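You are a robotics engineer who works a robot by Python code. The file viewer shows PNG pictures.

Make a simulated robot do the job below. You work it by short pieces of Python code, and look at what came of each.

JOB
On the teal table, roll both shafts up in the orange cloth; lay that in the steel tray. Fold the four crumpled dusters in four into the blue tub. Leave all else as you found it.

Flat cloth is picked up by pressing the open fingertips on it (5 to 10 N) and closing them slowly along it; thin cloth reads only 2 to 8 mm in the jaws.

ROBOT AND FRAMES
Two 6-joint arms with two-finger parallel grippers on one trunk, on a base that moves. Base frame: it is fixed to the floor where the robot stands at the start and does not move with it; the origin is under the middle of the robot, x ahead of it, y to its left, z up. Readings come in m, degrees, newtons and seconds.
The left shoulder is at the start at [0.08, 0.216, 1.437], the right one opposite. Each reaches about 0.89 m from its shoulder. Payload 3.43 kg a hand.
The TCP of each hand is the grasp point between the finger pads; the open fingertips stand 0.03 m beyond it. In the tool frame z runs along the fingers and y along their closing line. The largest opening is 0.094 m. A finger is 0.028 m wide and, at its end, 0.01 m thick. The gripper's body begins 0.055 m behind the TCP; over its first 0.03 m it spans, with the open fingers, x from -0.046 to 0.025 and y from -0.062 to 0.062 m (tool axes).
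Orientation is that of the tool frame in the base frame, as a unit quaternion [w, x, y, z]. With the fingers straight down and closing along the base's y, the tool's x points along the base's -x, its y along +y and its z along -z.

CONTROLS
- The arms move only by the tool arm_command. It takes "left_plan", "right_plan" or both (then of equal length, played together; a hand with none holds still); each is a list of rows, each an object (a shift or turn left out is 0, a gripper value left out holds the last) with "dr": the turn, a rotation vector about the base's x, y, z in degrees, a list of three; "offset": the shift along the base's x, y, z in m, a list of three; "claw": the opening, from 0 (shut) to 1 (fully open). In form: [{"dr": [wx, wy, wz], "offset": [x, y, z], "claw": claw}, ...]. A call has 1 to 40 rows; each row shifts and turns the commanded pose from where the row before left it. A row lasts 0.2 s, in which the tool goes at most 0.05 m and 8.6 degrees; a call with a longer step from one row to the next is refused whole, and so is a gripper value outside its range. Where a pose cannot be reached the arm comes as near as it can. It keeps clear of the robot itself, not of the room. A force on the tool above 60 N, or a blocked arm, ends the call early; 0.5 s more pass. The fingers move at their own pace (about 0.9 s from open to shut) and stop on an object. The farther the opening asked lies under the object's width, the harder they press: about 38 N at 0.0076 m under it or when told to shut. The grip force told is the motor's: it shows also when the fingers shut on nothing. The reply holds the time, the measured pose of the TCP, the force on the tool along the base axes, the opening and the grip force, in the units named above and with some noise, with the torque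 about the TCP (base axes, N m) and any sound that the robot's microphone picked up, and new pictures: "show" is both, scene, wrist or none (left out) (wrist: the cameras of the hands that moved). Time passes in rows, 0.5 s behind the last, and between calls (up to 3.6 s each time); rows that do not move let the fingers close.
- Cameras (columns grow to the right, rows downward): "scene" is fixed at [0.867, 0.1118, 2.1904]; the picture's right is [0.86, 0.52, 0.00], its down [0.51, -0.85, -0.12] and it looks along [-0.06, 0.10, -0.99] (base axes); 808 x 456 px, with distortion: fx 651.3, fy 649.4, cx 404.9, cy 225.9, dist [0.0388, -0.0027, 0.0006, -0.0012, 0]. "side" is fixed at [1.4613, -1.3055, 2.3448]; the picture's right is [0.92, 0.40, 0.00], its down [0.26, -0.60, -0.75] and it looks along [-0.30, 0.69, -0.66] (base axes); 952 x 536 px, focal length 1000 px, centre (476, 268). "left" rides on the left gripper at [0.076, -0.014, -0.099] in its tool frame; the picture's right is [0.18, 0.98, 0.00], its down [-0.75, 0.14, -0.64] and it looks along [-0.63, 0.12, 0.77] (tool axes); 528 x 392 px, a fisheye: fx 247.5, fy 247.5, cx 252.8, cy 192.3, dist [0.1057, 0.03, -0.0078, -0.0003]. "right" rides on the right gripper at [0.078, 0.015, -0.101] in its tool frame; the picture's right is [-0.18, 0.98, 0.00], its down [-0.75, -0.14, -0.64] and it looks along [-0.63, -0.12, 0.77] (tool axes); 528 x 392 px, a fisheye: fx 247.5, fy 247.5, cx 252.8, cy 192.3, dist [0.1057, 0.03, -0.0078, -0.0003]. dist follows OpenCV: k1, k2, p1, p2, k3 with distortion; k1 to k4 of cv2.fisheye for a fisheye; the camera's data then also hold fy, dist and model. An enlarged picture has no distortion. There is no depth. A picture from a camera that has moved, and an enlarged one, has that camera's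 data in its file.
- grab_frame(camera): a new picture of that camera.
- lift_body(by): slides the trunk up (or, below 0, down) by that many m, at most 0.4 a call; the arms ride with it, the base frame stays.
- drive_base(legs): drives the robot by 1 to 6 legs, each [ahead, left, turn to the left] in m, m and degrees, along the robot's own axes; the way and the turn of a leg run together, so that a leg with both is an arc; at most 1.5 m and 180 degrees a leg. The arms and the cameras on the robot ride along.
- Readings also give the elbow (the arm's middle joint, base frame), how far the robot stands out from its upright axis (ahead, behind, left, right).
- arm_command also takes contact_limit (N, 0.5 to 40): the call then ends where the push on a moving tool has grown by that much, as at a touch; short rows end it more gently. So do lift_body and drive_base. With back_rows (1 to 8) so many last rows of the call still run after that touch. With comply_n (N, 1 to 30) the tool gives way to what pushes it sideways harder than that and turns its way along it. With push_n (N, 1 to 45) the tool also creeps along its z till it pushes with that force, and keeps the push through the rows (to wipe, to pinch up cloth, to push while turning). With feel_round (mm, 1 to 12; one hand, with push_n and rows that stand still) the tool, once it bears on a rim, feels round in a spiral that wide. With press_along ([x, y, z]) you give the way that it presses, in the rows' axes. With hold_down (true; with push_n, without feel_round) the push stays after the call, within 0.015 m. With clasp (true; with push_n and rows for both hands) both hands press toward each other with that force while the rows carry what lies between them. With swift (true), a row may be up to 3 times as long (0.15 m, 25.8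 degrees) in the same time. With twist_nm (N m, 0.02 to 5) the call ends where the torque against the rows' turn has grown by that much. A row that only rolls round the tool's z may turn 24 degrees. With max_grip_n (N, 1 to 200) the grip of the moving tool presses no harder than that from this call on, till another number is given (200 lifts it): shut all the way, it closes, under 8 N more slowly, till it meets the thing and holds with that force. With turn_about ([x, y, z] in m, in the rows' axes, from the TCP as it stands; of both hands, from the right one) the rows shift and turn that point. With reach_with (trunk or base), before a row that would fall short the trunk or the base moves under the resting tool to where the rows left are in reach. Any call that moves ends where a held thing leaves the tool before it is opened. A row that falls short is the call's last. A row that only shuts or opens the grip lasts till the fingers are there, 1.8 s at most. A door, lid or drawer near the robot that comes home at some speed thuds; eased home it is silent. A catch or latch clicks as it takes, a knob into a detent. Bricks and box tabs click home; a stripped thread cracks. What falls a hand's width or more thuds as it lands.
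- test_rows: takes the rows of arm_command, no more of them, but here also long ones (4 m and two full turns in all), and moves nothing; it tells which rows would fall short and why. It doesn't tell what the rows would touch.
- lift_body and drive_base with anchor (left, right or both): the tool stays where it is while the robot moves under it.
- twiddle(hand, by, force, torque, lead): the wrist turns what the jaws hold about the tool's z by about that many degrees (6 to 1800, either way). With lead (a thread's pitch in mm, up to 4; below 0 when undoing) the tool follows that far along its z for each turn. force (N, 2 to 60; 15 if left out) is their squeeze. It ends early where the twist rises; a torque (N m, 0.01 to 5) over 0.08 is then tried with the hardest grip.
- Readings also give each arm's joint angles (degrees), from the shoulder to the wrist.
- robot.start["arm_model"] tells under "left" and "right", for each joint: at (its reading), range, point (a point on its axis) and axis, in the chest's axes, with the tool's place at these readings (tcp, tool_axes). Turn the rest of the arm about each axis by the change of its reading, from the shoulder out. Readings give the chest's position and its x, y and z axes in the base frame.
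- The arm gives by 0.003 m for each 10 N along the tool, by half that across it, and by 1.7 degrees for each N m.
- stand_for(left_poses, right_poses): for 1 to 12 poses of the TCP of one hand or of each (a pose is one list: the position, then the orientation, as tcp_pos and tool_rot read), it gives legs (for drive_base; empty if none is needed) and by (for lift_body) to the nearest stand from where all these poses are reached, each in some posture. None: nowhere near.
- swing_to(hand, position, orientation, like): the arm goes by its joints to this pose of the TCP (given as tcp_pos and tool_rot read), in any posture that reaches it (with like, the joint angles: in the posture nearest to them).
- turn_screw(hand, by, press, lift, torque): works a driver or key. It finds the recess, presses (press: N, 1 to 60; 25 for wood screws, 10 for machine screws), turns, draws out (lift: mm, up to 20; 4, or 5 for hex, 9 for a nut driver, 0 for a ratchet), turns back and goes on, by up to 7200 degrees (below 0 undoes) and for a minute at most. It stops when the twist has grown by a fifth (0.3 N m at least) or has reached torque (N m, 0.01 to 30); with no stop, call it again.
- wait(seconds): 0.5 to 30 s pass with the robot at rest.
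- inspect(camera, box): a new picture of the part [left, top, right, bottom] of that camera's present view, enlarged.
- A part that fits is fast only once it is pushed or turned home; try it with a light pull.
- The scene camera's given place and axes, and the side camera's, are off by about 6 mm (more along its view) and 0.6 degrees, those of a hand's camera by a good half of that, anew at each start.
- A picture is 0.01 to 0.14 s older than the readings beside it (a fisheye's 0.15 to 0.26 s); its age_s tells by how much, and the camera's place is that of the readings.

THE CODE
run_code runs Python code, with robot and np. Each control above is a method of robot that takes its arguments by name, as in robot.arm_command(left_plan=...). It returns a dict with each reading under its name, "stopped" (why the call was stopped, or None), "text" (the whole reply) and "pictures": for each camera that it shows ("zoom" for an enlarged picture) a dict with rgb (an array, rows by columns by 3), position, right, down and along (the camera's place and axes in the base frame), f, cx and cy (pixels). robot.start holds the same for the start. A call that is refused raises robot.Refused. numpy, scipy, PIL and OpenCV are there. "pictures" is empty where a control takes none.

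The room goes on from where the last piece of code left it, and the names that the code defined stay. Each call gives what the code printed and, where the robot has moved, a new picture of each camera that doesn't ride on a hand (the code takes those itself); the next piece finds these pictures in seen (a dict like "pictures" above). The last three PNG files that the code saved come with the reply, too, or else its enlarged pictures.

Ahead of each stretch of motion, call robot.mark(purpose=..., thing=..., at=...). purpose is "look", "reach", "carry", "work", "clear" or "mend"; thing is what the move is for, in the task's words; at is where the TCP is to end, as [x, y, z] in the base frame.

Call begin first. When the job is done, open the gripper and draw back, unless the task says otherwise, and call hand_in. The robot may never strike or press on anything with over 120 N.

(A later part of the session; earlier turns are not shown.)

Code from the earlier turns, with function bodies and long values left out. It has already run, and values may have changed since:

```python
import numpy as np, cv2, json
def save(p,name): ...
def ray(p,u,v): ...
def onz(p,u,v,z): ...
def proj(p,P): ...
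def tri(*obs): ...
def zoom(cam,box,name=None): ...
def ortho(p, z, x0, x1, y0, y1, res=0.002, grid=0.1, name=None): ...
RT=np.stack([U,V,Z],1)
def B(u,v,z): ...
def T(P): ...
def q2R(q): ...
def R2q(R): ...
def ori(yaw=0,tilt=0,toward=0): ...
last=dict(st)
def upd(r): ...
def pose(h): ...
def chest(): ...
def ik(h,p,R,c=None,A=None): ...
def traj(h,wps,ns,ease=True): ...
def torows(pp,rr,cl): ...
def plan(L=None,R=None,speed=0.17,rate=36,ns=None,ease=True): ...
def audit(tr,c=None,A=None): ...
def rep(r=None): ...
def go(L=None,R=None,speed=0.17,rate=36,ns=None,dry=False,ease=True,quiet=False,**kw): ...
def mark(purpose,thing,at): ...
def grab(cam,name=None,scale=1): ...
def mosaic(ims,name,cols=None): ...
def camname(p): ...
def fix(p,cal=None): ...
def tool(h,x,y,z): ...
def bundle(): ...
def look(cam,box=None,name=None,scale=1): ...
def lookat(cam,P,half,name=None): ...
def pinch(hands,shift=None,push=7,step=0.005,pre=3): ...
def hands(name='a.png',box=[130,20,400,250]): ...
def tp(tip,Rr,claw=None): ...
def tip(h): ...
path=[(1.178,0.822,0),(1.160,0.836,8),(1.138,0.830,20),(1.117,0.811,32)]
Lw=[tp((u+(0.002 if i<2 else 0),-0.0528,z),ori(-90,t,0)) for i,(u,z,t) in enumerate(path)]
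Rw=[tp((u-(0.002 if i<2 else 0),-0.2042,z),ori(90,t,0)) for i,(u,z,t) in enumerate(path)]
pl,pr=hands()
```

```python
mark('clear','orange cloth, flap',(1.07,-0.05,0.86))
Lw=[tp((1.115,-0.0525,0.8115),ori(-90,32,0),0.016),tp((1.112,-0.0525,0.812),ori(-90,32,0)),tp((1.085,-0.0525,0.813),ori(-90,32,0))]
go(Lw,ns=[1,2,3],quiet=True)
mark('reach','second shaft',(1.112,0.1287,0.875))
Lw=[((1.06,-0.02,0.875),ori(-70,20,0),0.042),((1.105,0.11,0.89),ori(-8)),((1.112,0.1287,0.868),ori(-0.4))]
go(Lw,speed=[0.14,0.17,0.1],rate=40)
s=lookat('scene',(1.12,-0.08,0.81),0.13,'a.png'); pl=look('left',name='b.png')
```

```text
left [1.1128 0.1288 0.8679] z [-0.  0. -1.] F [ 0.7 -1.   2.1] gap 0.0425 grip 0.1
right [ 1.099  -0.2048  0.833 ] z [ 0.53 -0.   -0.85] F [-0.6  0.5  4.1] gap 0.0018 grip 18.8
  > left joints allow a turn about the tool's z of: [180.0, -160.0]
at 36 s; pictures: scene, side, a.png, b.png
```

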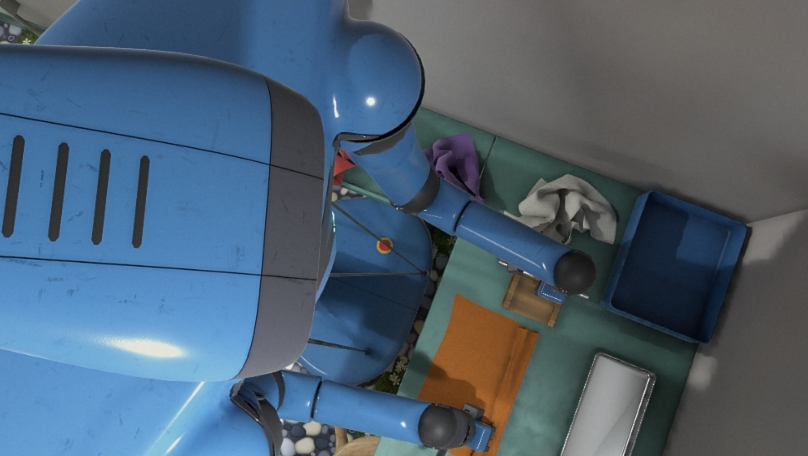

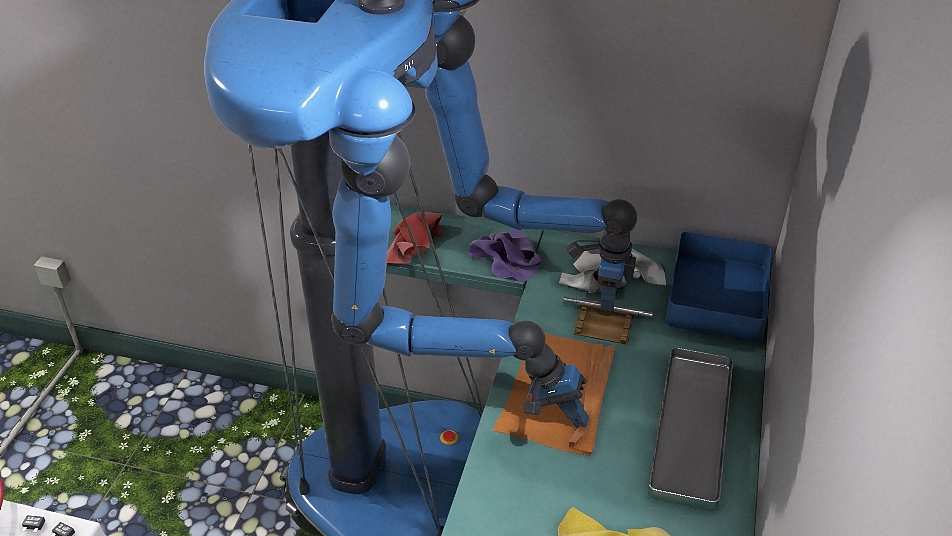

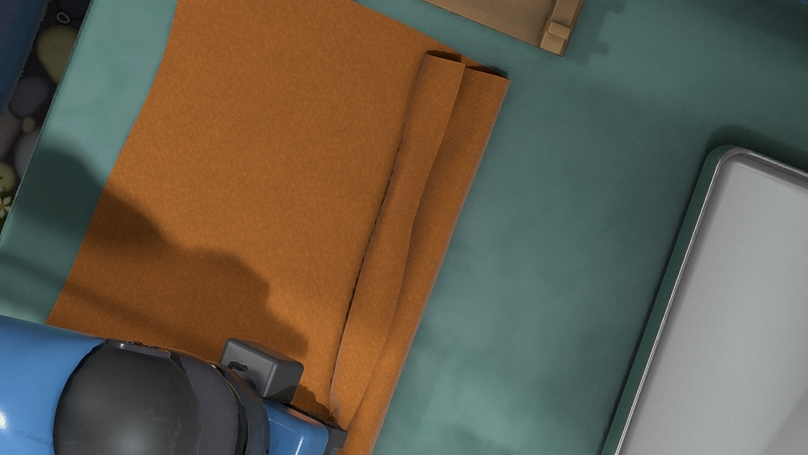

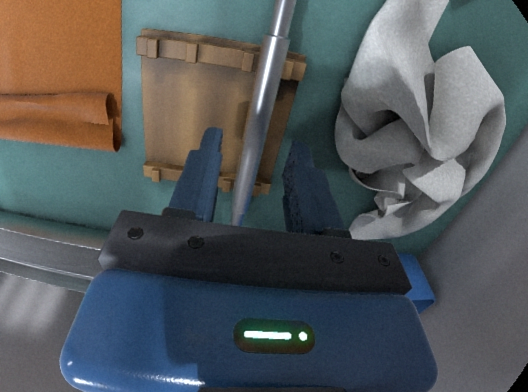

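```python
mark('reach','second shaft',(1.112,0.1287,0.839))
Rw=[tp((1.115,-0.2047,0.8115),ori(90,32,0),0.016),tp((1.112,-0.2047,0.812),ori(90,32,0)),tp((1.085,-0.2047,0.813),ori(90,32,0)),((0.98,-0.235,0.872),ori(90,0,0),0.031)]
Lw=[((1.112,0.1287,0.860),),((1.112,0.1287,0.846),),((1.112,0.1287,0.839),),(None,None,0.0)]
go(Lw,Rw,ns=[1,2,3,6])
s=lookat('scene',(1.10,-0.10,0.81),0.14,'a.png'); d=lookat('side',(1.11,-0.2,0.81),0.08,'b.png')
```

```text
left [1.1117 0.1288 0.8395] z [-0.  0. -1.] F [ 1.1 -2.2  0.7] gap 0.0154 grip 38.0
right [ 0.9795 -0.2352  0.8729] z [ 0.    0.01 -1.  ] F [0.7 0.3 2.1] gap 0.0308 grip 0.1
  > left joints allow a turn about the tool's z of: [180.0, -160.0]
  > right joints allow a turn about the tool's z of: [260.0, -80.0]
at 39 s; pictures: scene, side, a.png, b.png
```

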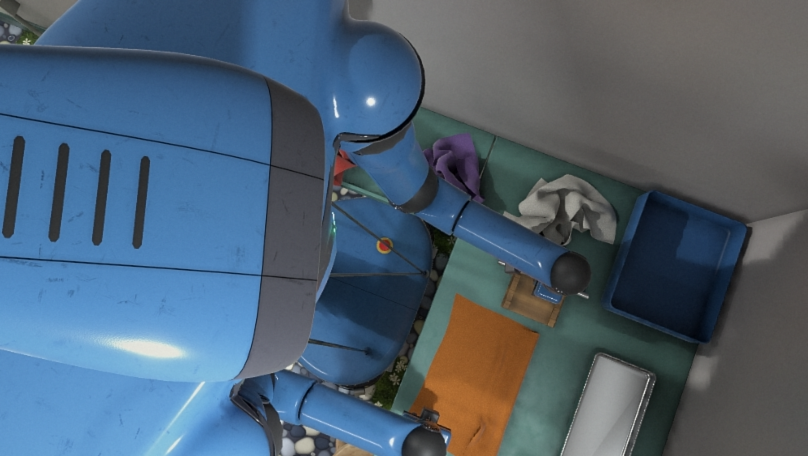

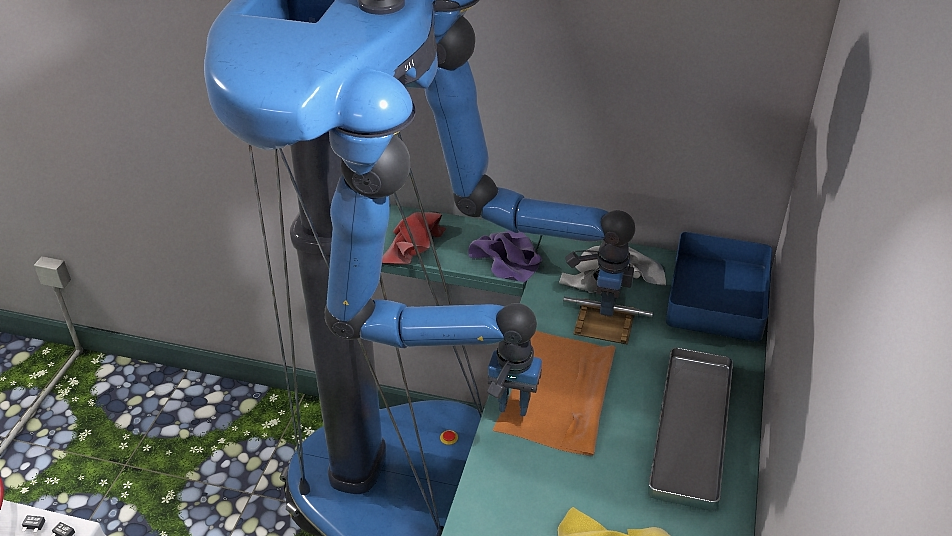

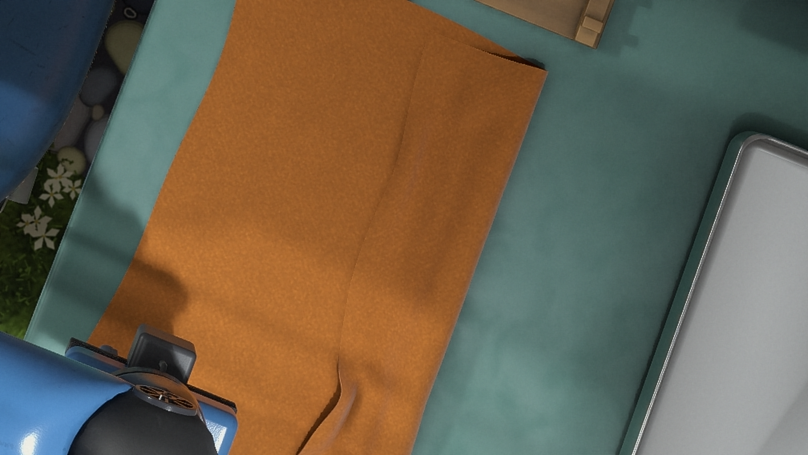

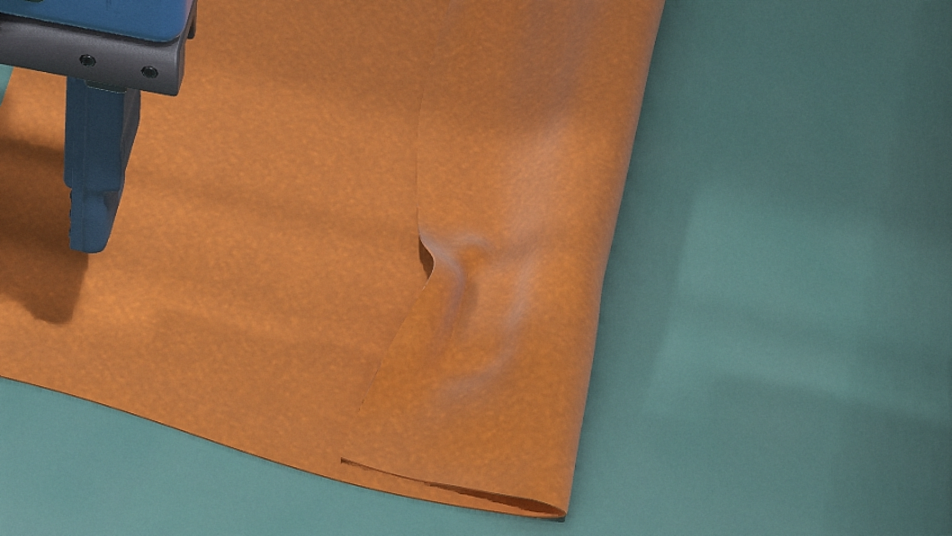

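```python
mark('carry','second shaft',(1.108,-0.128,0.834))
Lw=[((1.111,0.120,0.875),ori(-1)),((1.11,0.0,0.886),ori(-42)),((1.108,-0.120,0.866),ori(-88)),((1.108,-0.128,0.843),ori(-90))]
go(Lw,speed=[0.1,0.17,0.17,0.06],rate=36,quiet=True)
r=go(L=[((1.108,-0.128,0.828),)],speed=0.014,contact_limit=6)
pl=look('left',[130,20,400,250],'a.png')
```

```text
left [ 1.1075 -0.1282  0.832 ] z [ 0.    0.01 -1.  ] F [0.2 0.4 0.3] gap 0.0154 grip 37.7
right [ 0.9798 -0.2353  0.8728] z [ 0.01  0.01 -1.  ] F [-0.2  0.1  1.9] gap 0.0308 grip 0.1
STOPPED: stopped in row 6 (left hand): the force on the tool changed by as much as was asked; the commanded pose now lies on the row's line, as far along as the tool got
  > left joints allow a turn about the tool's z of: [120.0, -220.0]
  > stopped in row 6 (left hand): the force on the tool changed by as much as was asked; the commanded pose now lies on the row's line, as far along as the tool got
at 45 s; pictures: scene, side, a.png
```

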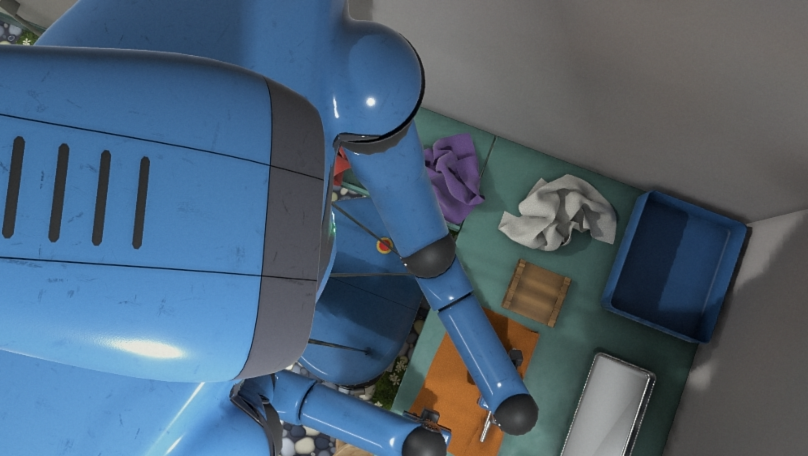

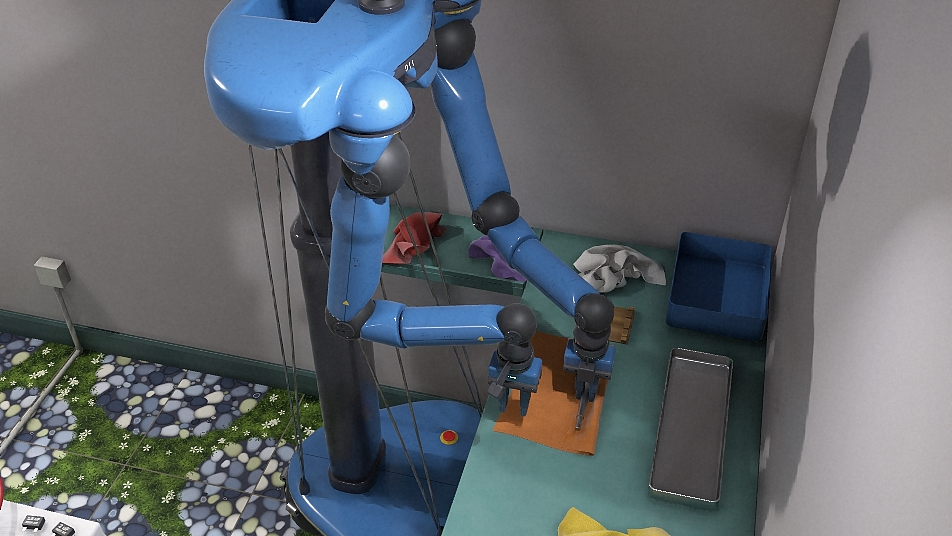

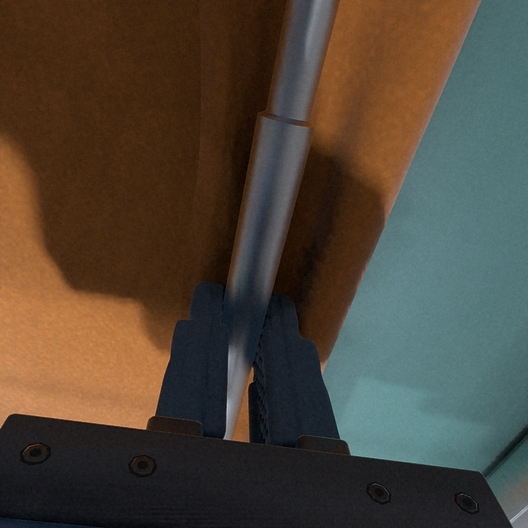

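```python
def hsv(p): return cv2.cvtColor(np.asarray(p['rgb']).astype(np.uint8),cv2.COLOR_RGB2HSV)
def orange_edge(p,v,u0,u1,z=0.80):
    us=np.arange(u0,u1,0.0005*np.sign(u1-u0)); uv=proj(p,np.stack([us,us*0+v,us*0+z],1)).round().astype(int); H=hsv(p)
    ok=(uv[:,0]>=0)&(uv[:,0]<H.shape[1])&(uv[:,1]>=0)&(uv[:,1]<H.shape[0]); us=us[ok]; uv=uv[ok]
    h=H[uv[:,1],uv[:,0]]; m=(h[:,0]<22)&(h[:,1]>110)
    return us[np.argmax(m)] if m.any() else None
s=lookat('scene',(1.0,-0.10,0.81),0.14); d=lookat('side',(1.0,-0.15,0.81),0.12)
for v in (0.01,-0.052,-0.128,-0.205,-0.25): print(v,orange_edge(s,v,0.92,1.05),orange_edge(d,v,0.92,1.05))
mark('clear','second shaft',(1.107,-0.128,0.857))
r=upd(robot.arm_command(left_plan=[{'claw':0.023/0.094,'offset':list(RT@np.array([-0.002,0,0.001]))},{'offset':[0,0,0]}]))
```

```text
0.01 1.0344999999999875 0.965499999999995
-0.052 0.9619999999999954 1.000999999999991
-0.128 0.956999999999996 1.0064999999999906
-0.205 0.9529999999999964 0.9574999999999959
-0.25 None 0.9459999999999972
at 45 s; pictures: scene, side, 081_zoom.png, 083_zoom.png
```

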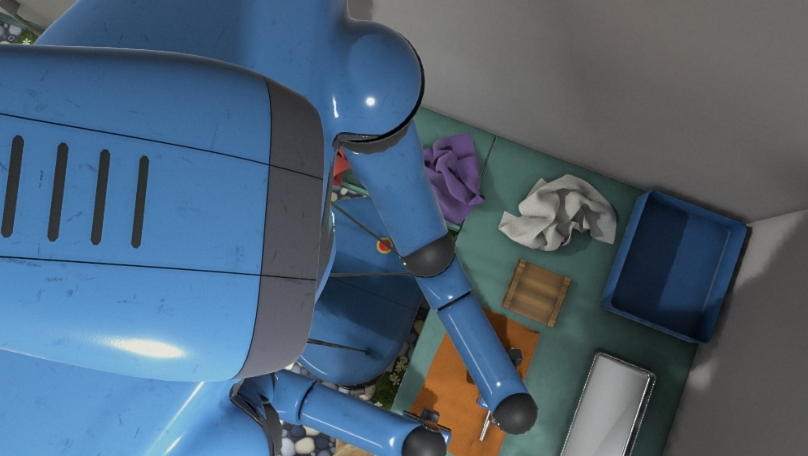

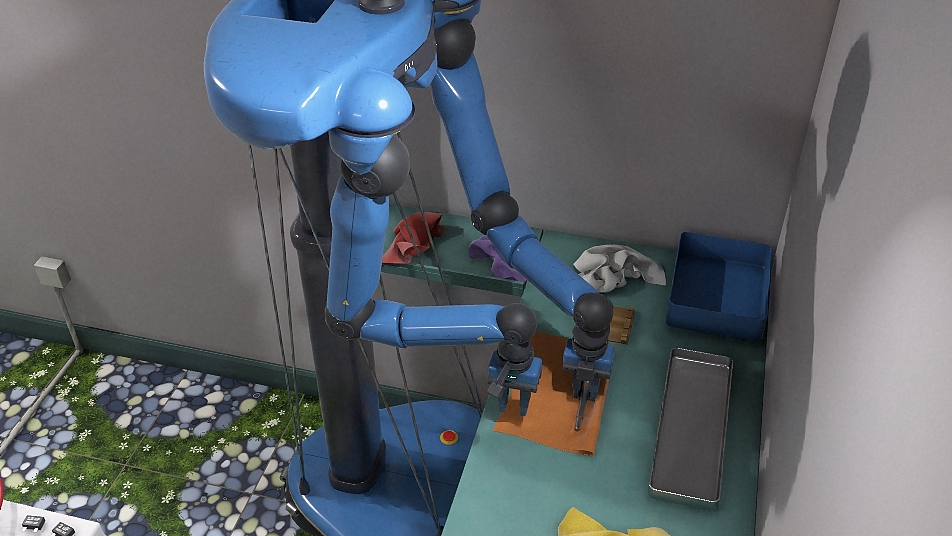

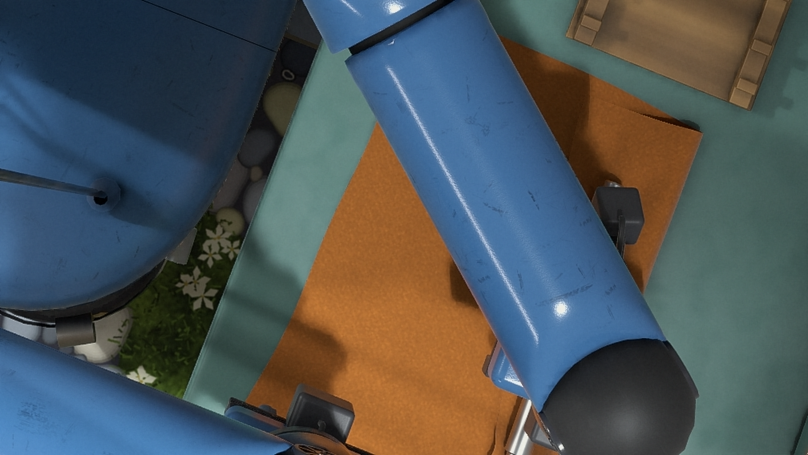

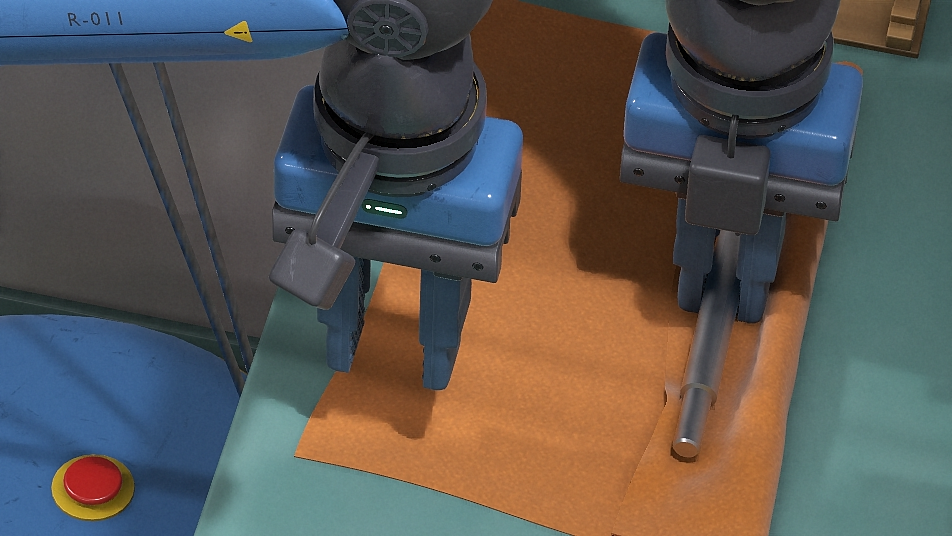

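```python
mark('reach','orange cloth, near edge',(0.9815,-0.052,0.835))
Lw=[((1.104,-0.125,0.856),),((1.02,-0.068,0.862),None,0.031),((0.9815,-0.052,0.835),ori(-90))]
Rw=[((0.978,-0.23,0.868),),((0.974,-0.212,0.853),),((0.9725,-0.205,0.835),ori(90))]
go(Lw,Rw,speed=[0.07,0.15,0.08],dry=True)
go(Lw,Rw,speed=[0.07,0.15,0.08],quiet=True)
pl,pr=hands('a.png')
mark('work','orange cloth, near edge',(0.992,-0.052,0.831))
pinch(['left','right'],{'left':(0.011,0,0),'right':(0.011,0,0)},push=8)
pl,pr=hands('b.png')
```

```text
left n 10 jmin [ -44.   -2.   68.   -0. -102.  -50.] jmax [-40.  22. 100.   0. -90. -46.] short 0.000 elbow zmin 1.034 vmax 0.169 wrist vmax -0.052 umax 1.106 zmin 1.038
right n 10 jmin [ -10.  -18.  115.   -0. -103.  -87.] jmax [ -2. -18. 121.   0. -96. -80.] short 0.000 elbow zmin 1.040 vmax -0.250 wrist vmax -0.205 umax 0.979 zmin 1.040
rows [2 4 4]
every row is in reach
a.png tile 528 528
left [ 0.991  -0.0524  0.8311] z [ 0.   -0.01 -1.  ] F [-1.8 -1.1  7.2] gap 0.002 grip 16.6
right [ 0.9819 -0.2048  0.8312] z [ 0.  0. -1.] F [-3.3  0.7  8.7] gap 0.002 grip 17.9
  > left joints allow a turn about the tool's z of: [120.0, -220.0]
  > right joints allow a turn about the tool's z of: [250.0, -90.0]
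b.png tile 528 528
at 51 s; pictures: scene, side, a.png, b.png
```

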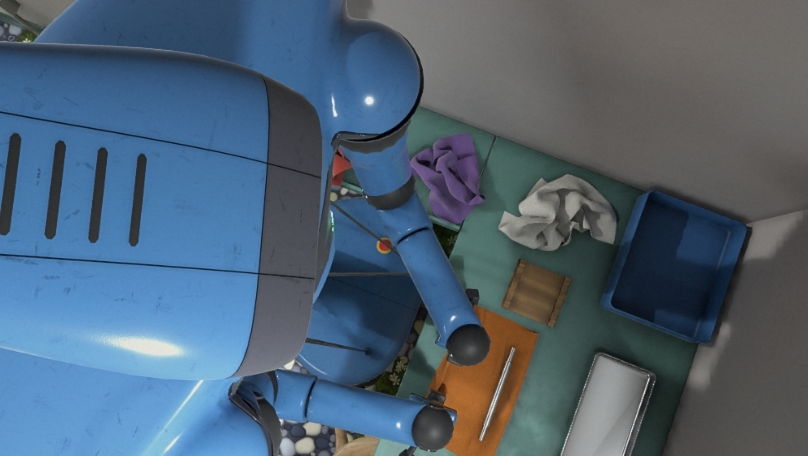

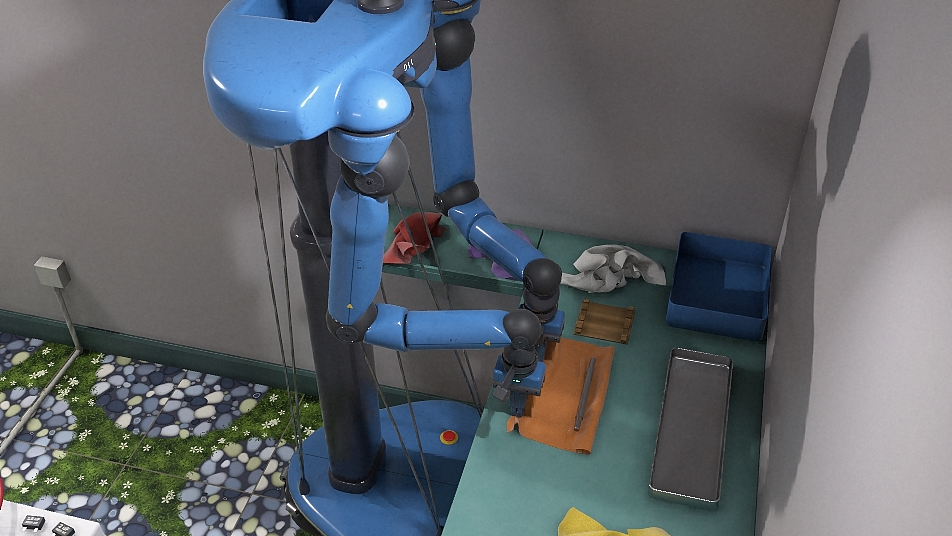

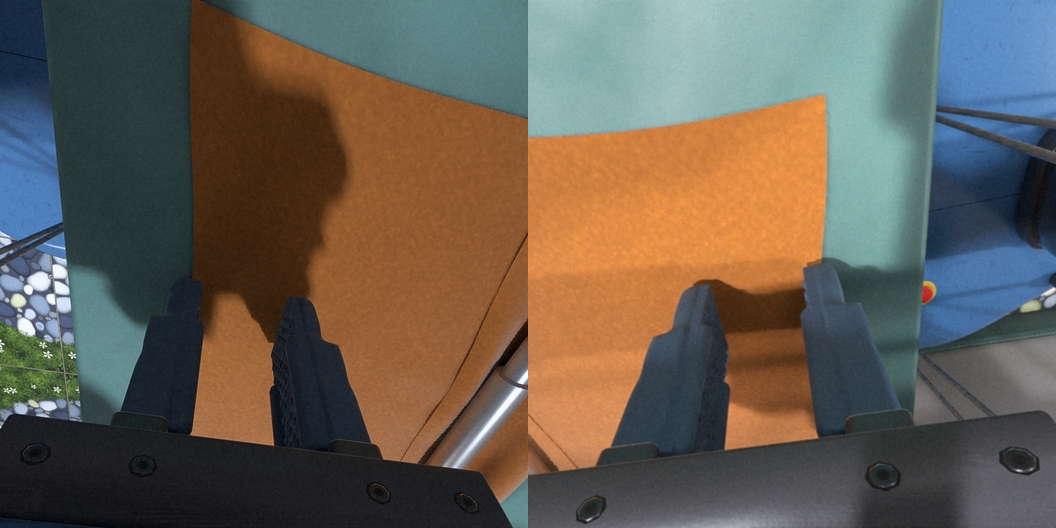

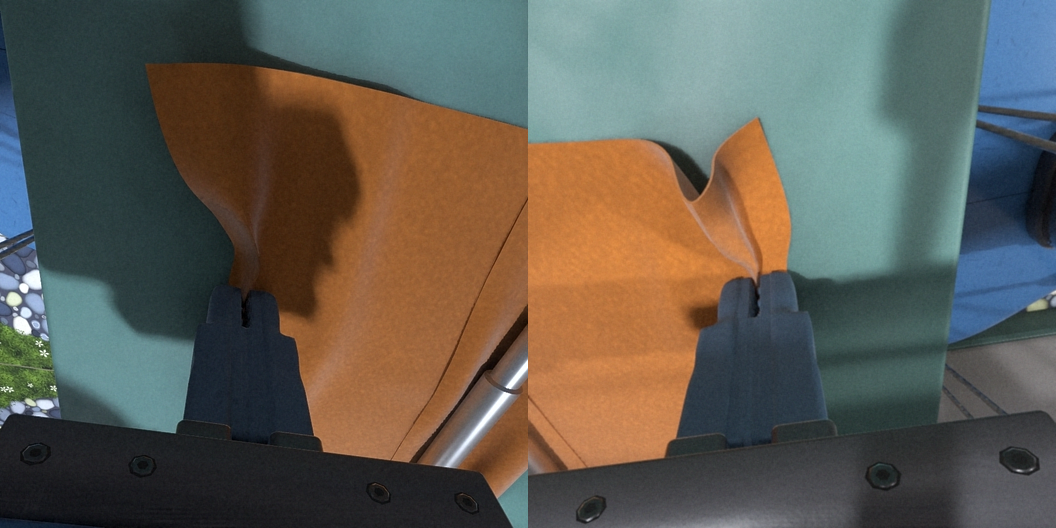

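```python
pathL=[(1.005,0.835),(1.06,0.882),(1.13,0.893),(1.19,0.855),(1.214,0.812)]
pathR=[(0.996,0.836),(1.055,0.886),(1.132,0.898),(1.196,0.858),(1.222,0.812)]
Lw=[tp((u,-0.0524,z),ori(-90)) for u,z in pathL]; Rw=[tp((u,-0.2048,z),ori(90)) for u,z in pathR]
go(Lw,Rw,speed=[0.1,0.13,0.13,0.12,0.07],dry=True)
mark('work','orange cloth, over both shafts',Lw[-1][0])
go(Lw,Rw,speed=[0.1,0.13,0.13,0.12,0.07])
pl,pr=hands('a.png',[60,0,400,250]); d=lookat('side',(1.16,-0.22,0.81),0.08,'b.png')
```

```text
left n 16 jmin [ -43.   -1.   53.    0. -110.  -64.] jmax [-26.  32. 103.   0. -85. -48.] short 0.000 elbow zmin 1.034 vmax 0.164 wrist vmax -0.051 umax 1.214 zmin 1.036
right n 16 jmin [  -9.  -17.   69.    0. -113.  -85.] jmax [ -5.  22. 118.   0. -91. -80.] short 0.000 elbow zmin 1.033 vmax -0.232 wrist vmax -0.205 umax 1.222 zmin 1.036
rows [2 3 3 4 4]
every row is in reach
left [ 1.2147 -0.0521  0.8393] z [ 0.  0. -1.] F [ 0.7 -1.8  0.8] gap 0.002 grip 16.3
right [ 1.2234 -0.2052  0.8392] z [-0.   -0.01 -1.  ] F [-1.5  0.7  2.4] gap 0.002 grip 18.2
  > left joints allow a turn about the tool's z of: [100.0, -230.0]
  > right joints allow a turn about the tool's z of: [250.0, -80.0]
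a.png tile 528 528
at 55 s; pictures: scene, side, a.png, b.png
```

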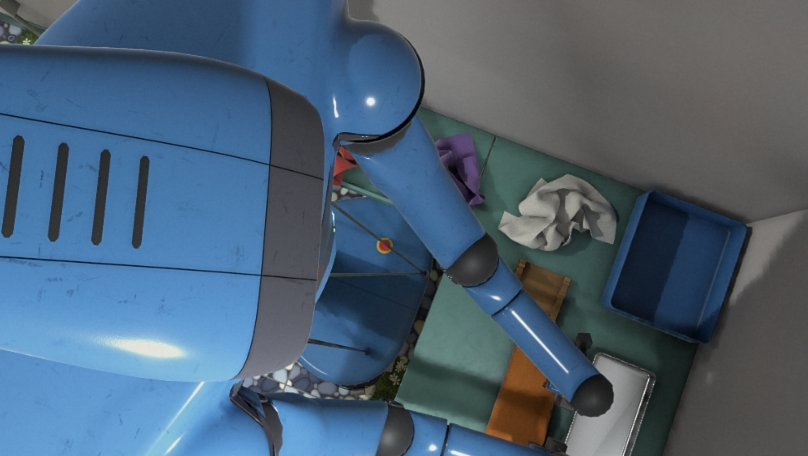

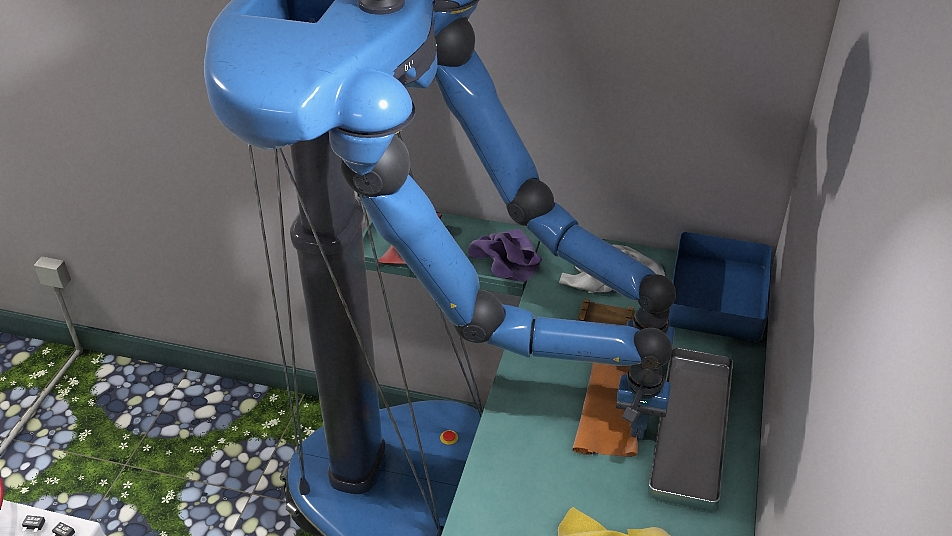

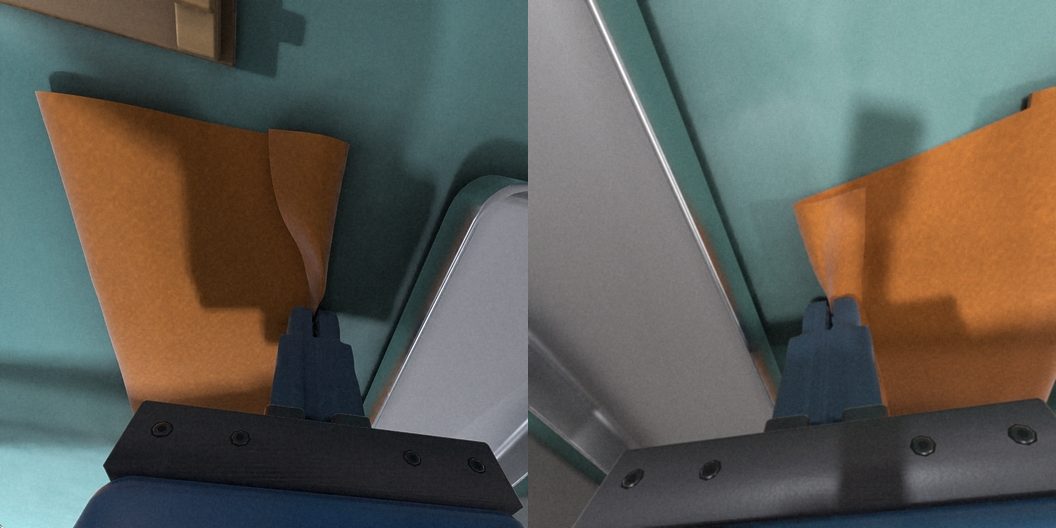

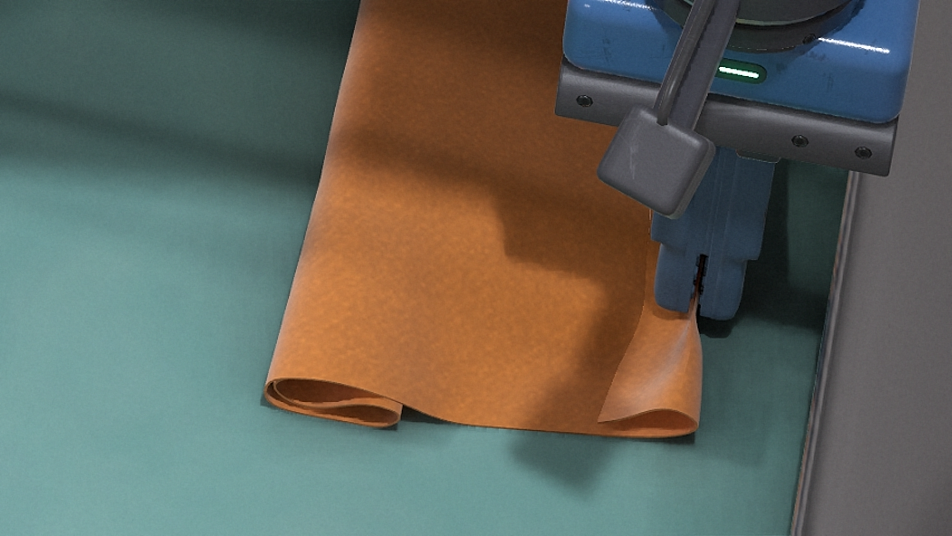

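```python
print('front',onz(pl,37,92,0.81),onz(pl,130,405,0.81),onz(d,265,392,0.808),onz(d,330,135,0.81),onz(d,360,0,0.81),'rear',onz(d,402,408,0.806))
mark('clear','orange cloth',(1.13,-0.128,0.875))
Lw=[((1.218,-0.052,0.840),None,0.016),((1.226,-0.052,0.841),),((1.226,-0.035,0.872),),((1.17,0.06,0.90),ori(-80)),((1.12,0.10,0.905),ori(-70))]
Rw=[((1.225,-0.205,0.840),None,0.016),((1.229,-0.205,0.841),),((1.225,-0.20,0.872),),((1.15,-0.14,0.878),None,0.062),((1.13,-0.128,0.866),ori(90))]
go(Lw,Rw,ns=[1,2,2,4,2])
pr=look('right',[60,0,440,260],'a.png'); d=lookat('side',(1.16,-0.22,0.81),0.08,'b.png')
```

```text
front [1.108  0.0228 0.81  ] [ 1.1097 -0.1255  0.81  ] [ 1.1075 -0.2782  0.808 ] [ 1.1089 -0.1792  0.81  ] [ 1.1083 -0.1235  0.81  ] rear [ 1.1466 -0.2723  0.806 ]
left [1.1203 0.1    0.9047] z [-0.01 -0.   -1.  ] F [ 1.3 -1.4  2. ] gap 0.0161 grip 0.1
right [ 1.13   -0.1281  0.8663] z [-0.  0. -1.] F [-0.7  0.7  1.7] gap 0.0618 grip 0.1
  > left joints allow a turn about the tool's z of: [110.0, -230.0]
  > right joints allow a turn about the tool's z of: [240.0, -100.0]
at 58 s; pictures: scene, side, a.png, b.png
```

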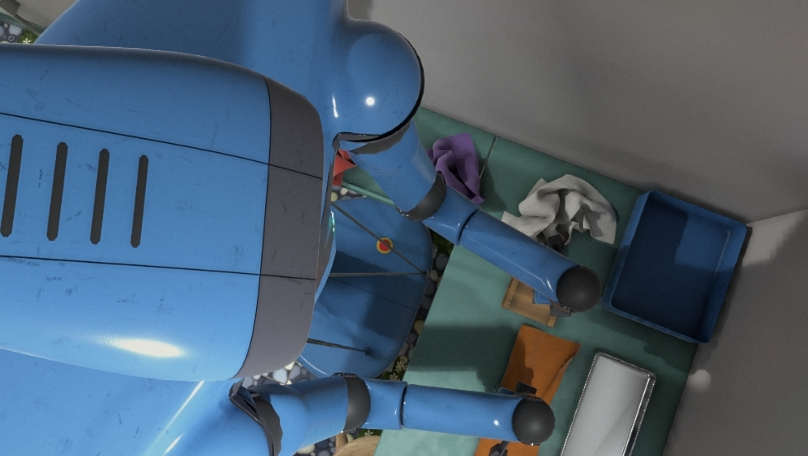

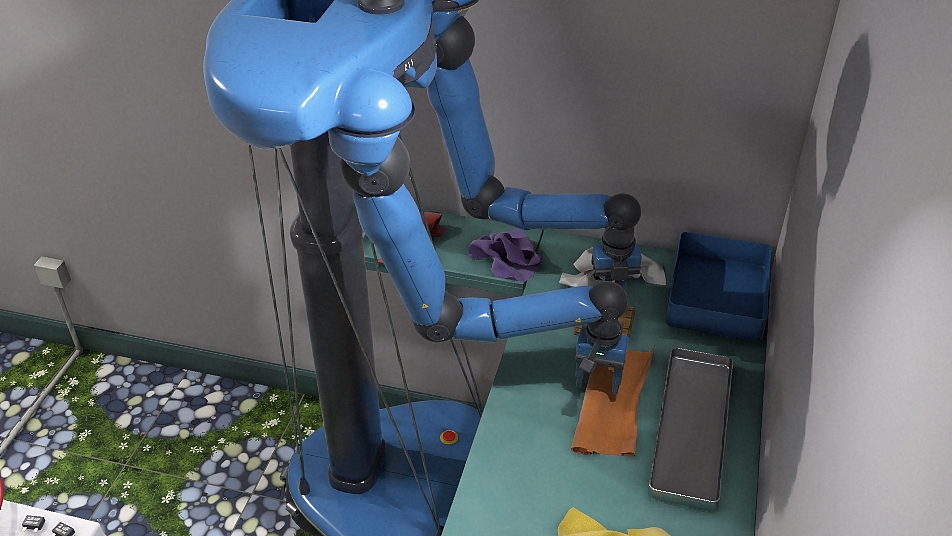

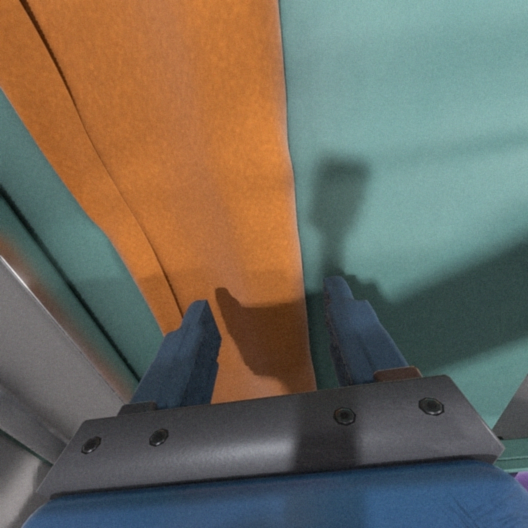

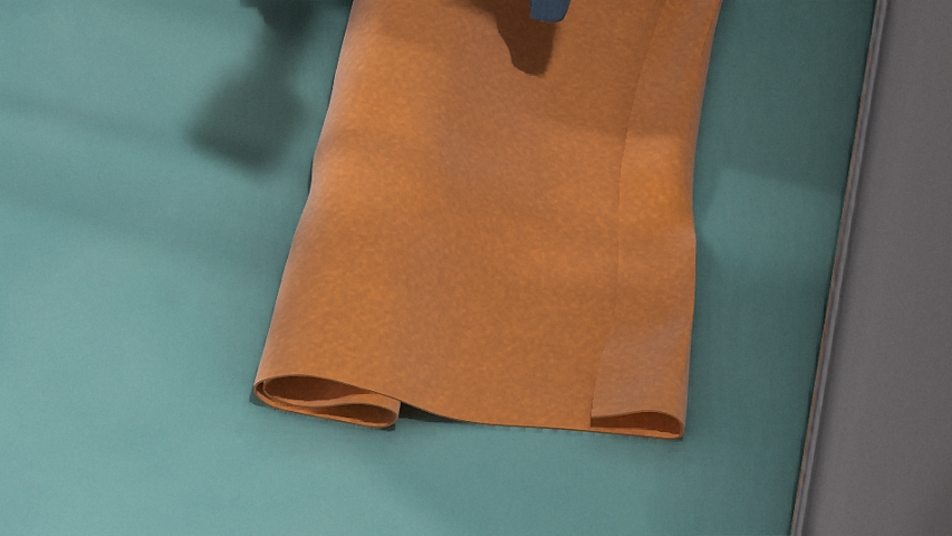

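```python
mark('reach','cloth roll',(1.128,-0.128,0.832))
go(R=[((1.128,-0.128,0.8322),ori(90))],speed=0.05,quiet=True)
r=upd(robot.arm_command(right_plan=[{'claw':0}],max_grip_n=22)); rep(r)
pr=look('right',[60,0,440,260],'a.png')
```

```text
left [1.1202 0.1001 0.9045] z [-0. -0. -1.] F [ 1.4 -1.4  2.3] gap 0.0161 grip 0.0
right [ 1.1277 -0.1273  0.8319] z [ 0.01 -0.   -1.  ] F [-1.5  0.4  0.9] gap 0.0341 grip 20.9
  > right joints allow a turn about the tool's z of: [240.0, -100.0]
at 62 s; pictures: scene, side, a.png
```

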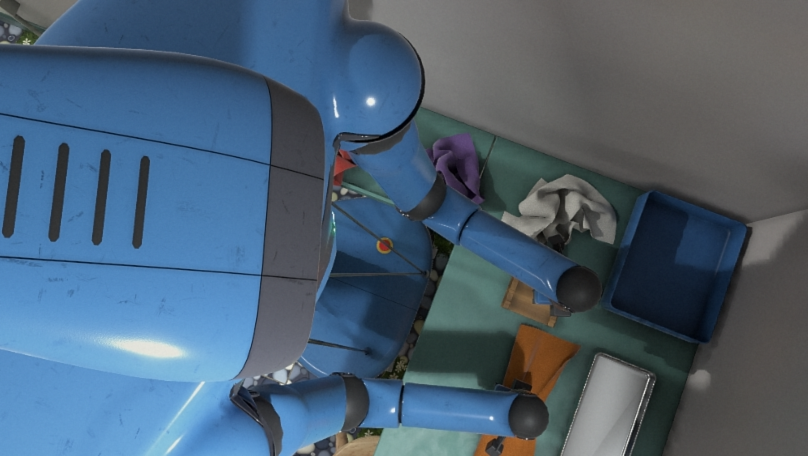

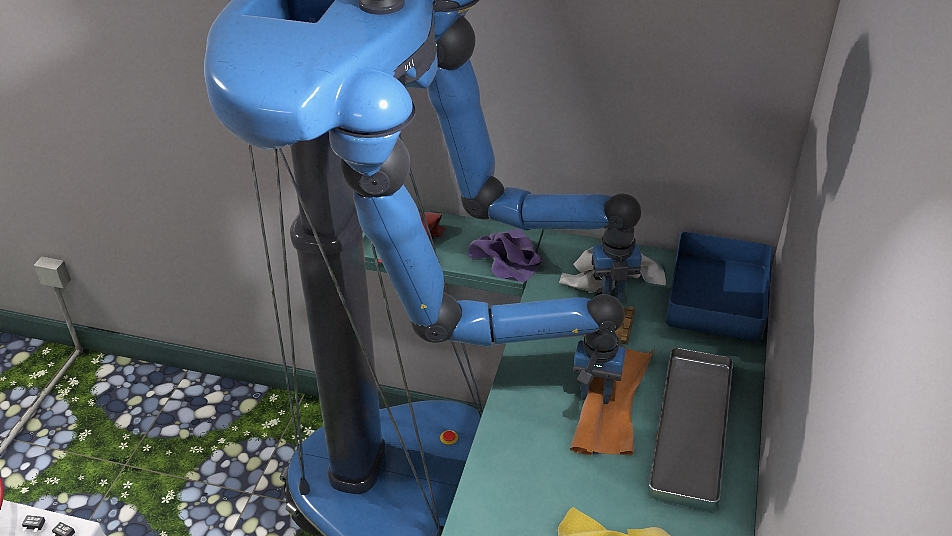

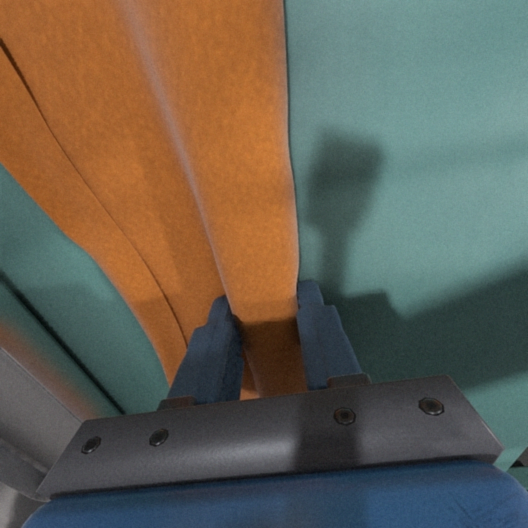

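```python
Rw=[tp((1.128,-0.128,0.818),ori(90)),tp((1.135,-0.128,0.87),ori(90,6,0)),tp((1.125,-0.128,0.912),ori(90,14,0))]
mark('work','cloth roll',Rw[-1][0])
go(R=Rw,speed=[0.04,0.1,0.1],dry=True)
go(R=Rw,speed=[0.04,0.1,0.1])
d=lookat('side',(1.14,-0.2,0.86),0.10,'a.png'); pl=look('left',name='b.png')
```

```text
right n 9 jmin [ -19.    2.   87.   -5. -103.  -73.] jmax [-17.   9. 113.  -0. -95. -72.] short 0.000 elbow zmin 1.036 vmax -0.221 wrist vmax -0.127 umax 1.128 zmin 1.037
rows [3 3 3]
every row is in reach
left [1.1204 0.1    0.9045] z [-0. -0. -1.] F [ 1.5 -1.3  2.2] gap 0.0161 grip 0.1
right [ 1.1175 -0.1285  0.9413] z [ 0.24  0.   -0.97] F [-0.6  1.3 -4.2] gap 0.0341 grip 20.7
  > right joints allow a turn about the tool's z of: [240.0, -100.0]
at 65 s; pictures: scene, side, a.png, b.png
```

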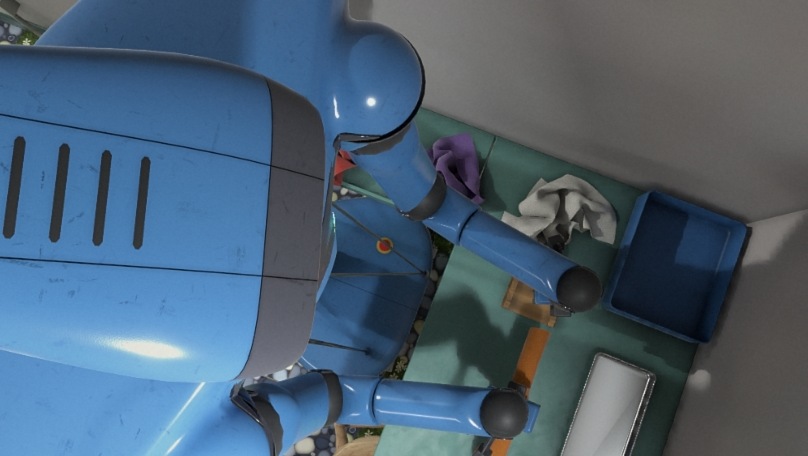

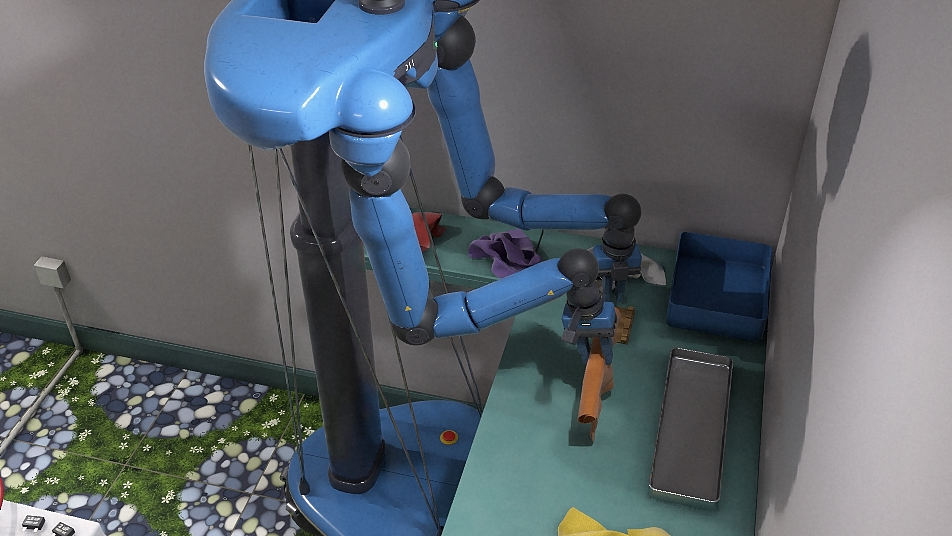

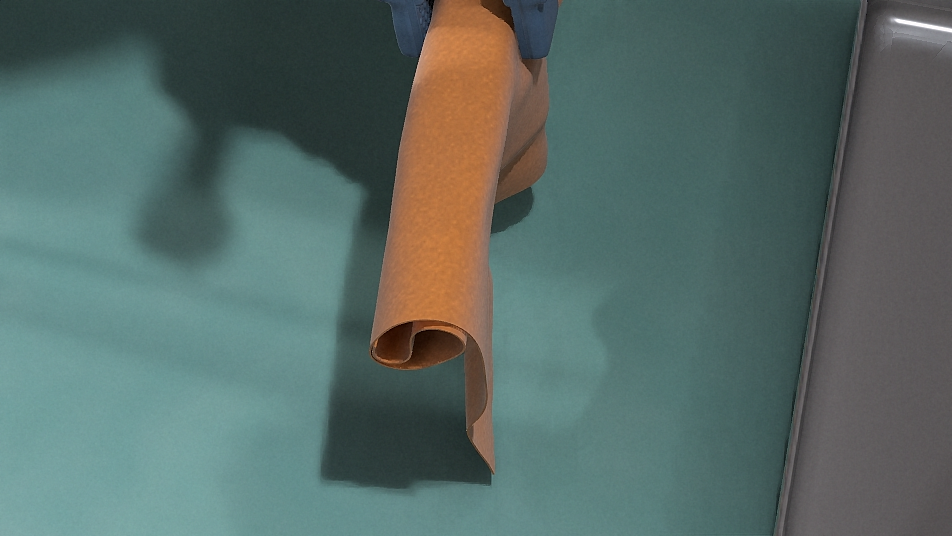

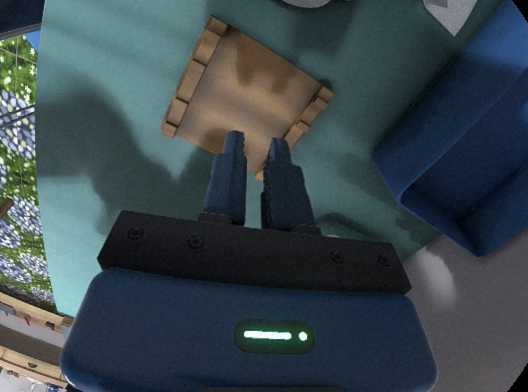

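```python
Rw=[tp((1.085,-0.128,0.903),ori(90,12,0)),tp((1.105,-0.128,0.875),ori(90,8,0)),tp((1.15,-0.128,0.835),ori(90,3,0)),tp((1.19,-0.128,0.808),ori(90)),tp((1.194,-0.128,0.8028),ori(90))]
mark('work','cloth roll',Rw[-1][0])
go(R=Rw,speed=[0.08,0.07,0.08,0.07,0.02])
d=lookat('side',(1.16,-0.22,0.81),0.08,'a.png'); s=lookat('scene',(1.15,-0.06,0.81),0.11,'b.png')
```

```text
left [1.1199 0.1001 0.9046] z [-0. -0. -1.] F [ 1.6 -1.3  2.1] gap 0.0161 grip 0.1
right [ 1.1948 -0.1272  0.8349] z [ 0.01 -0.   -1.  ] F [-2.9  1.   3.6] gap 0.0343 grip 21.4
  > right joints allow a turn about the tool's z of: [240.0, -90.0]
at 69 s; pictures: scene, side, a.png, b.png
```

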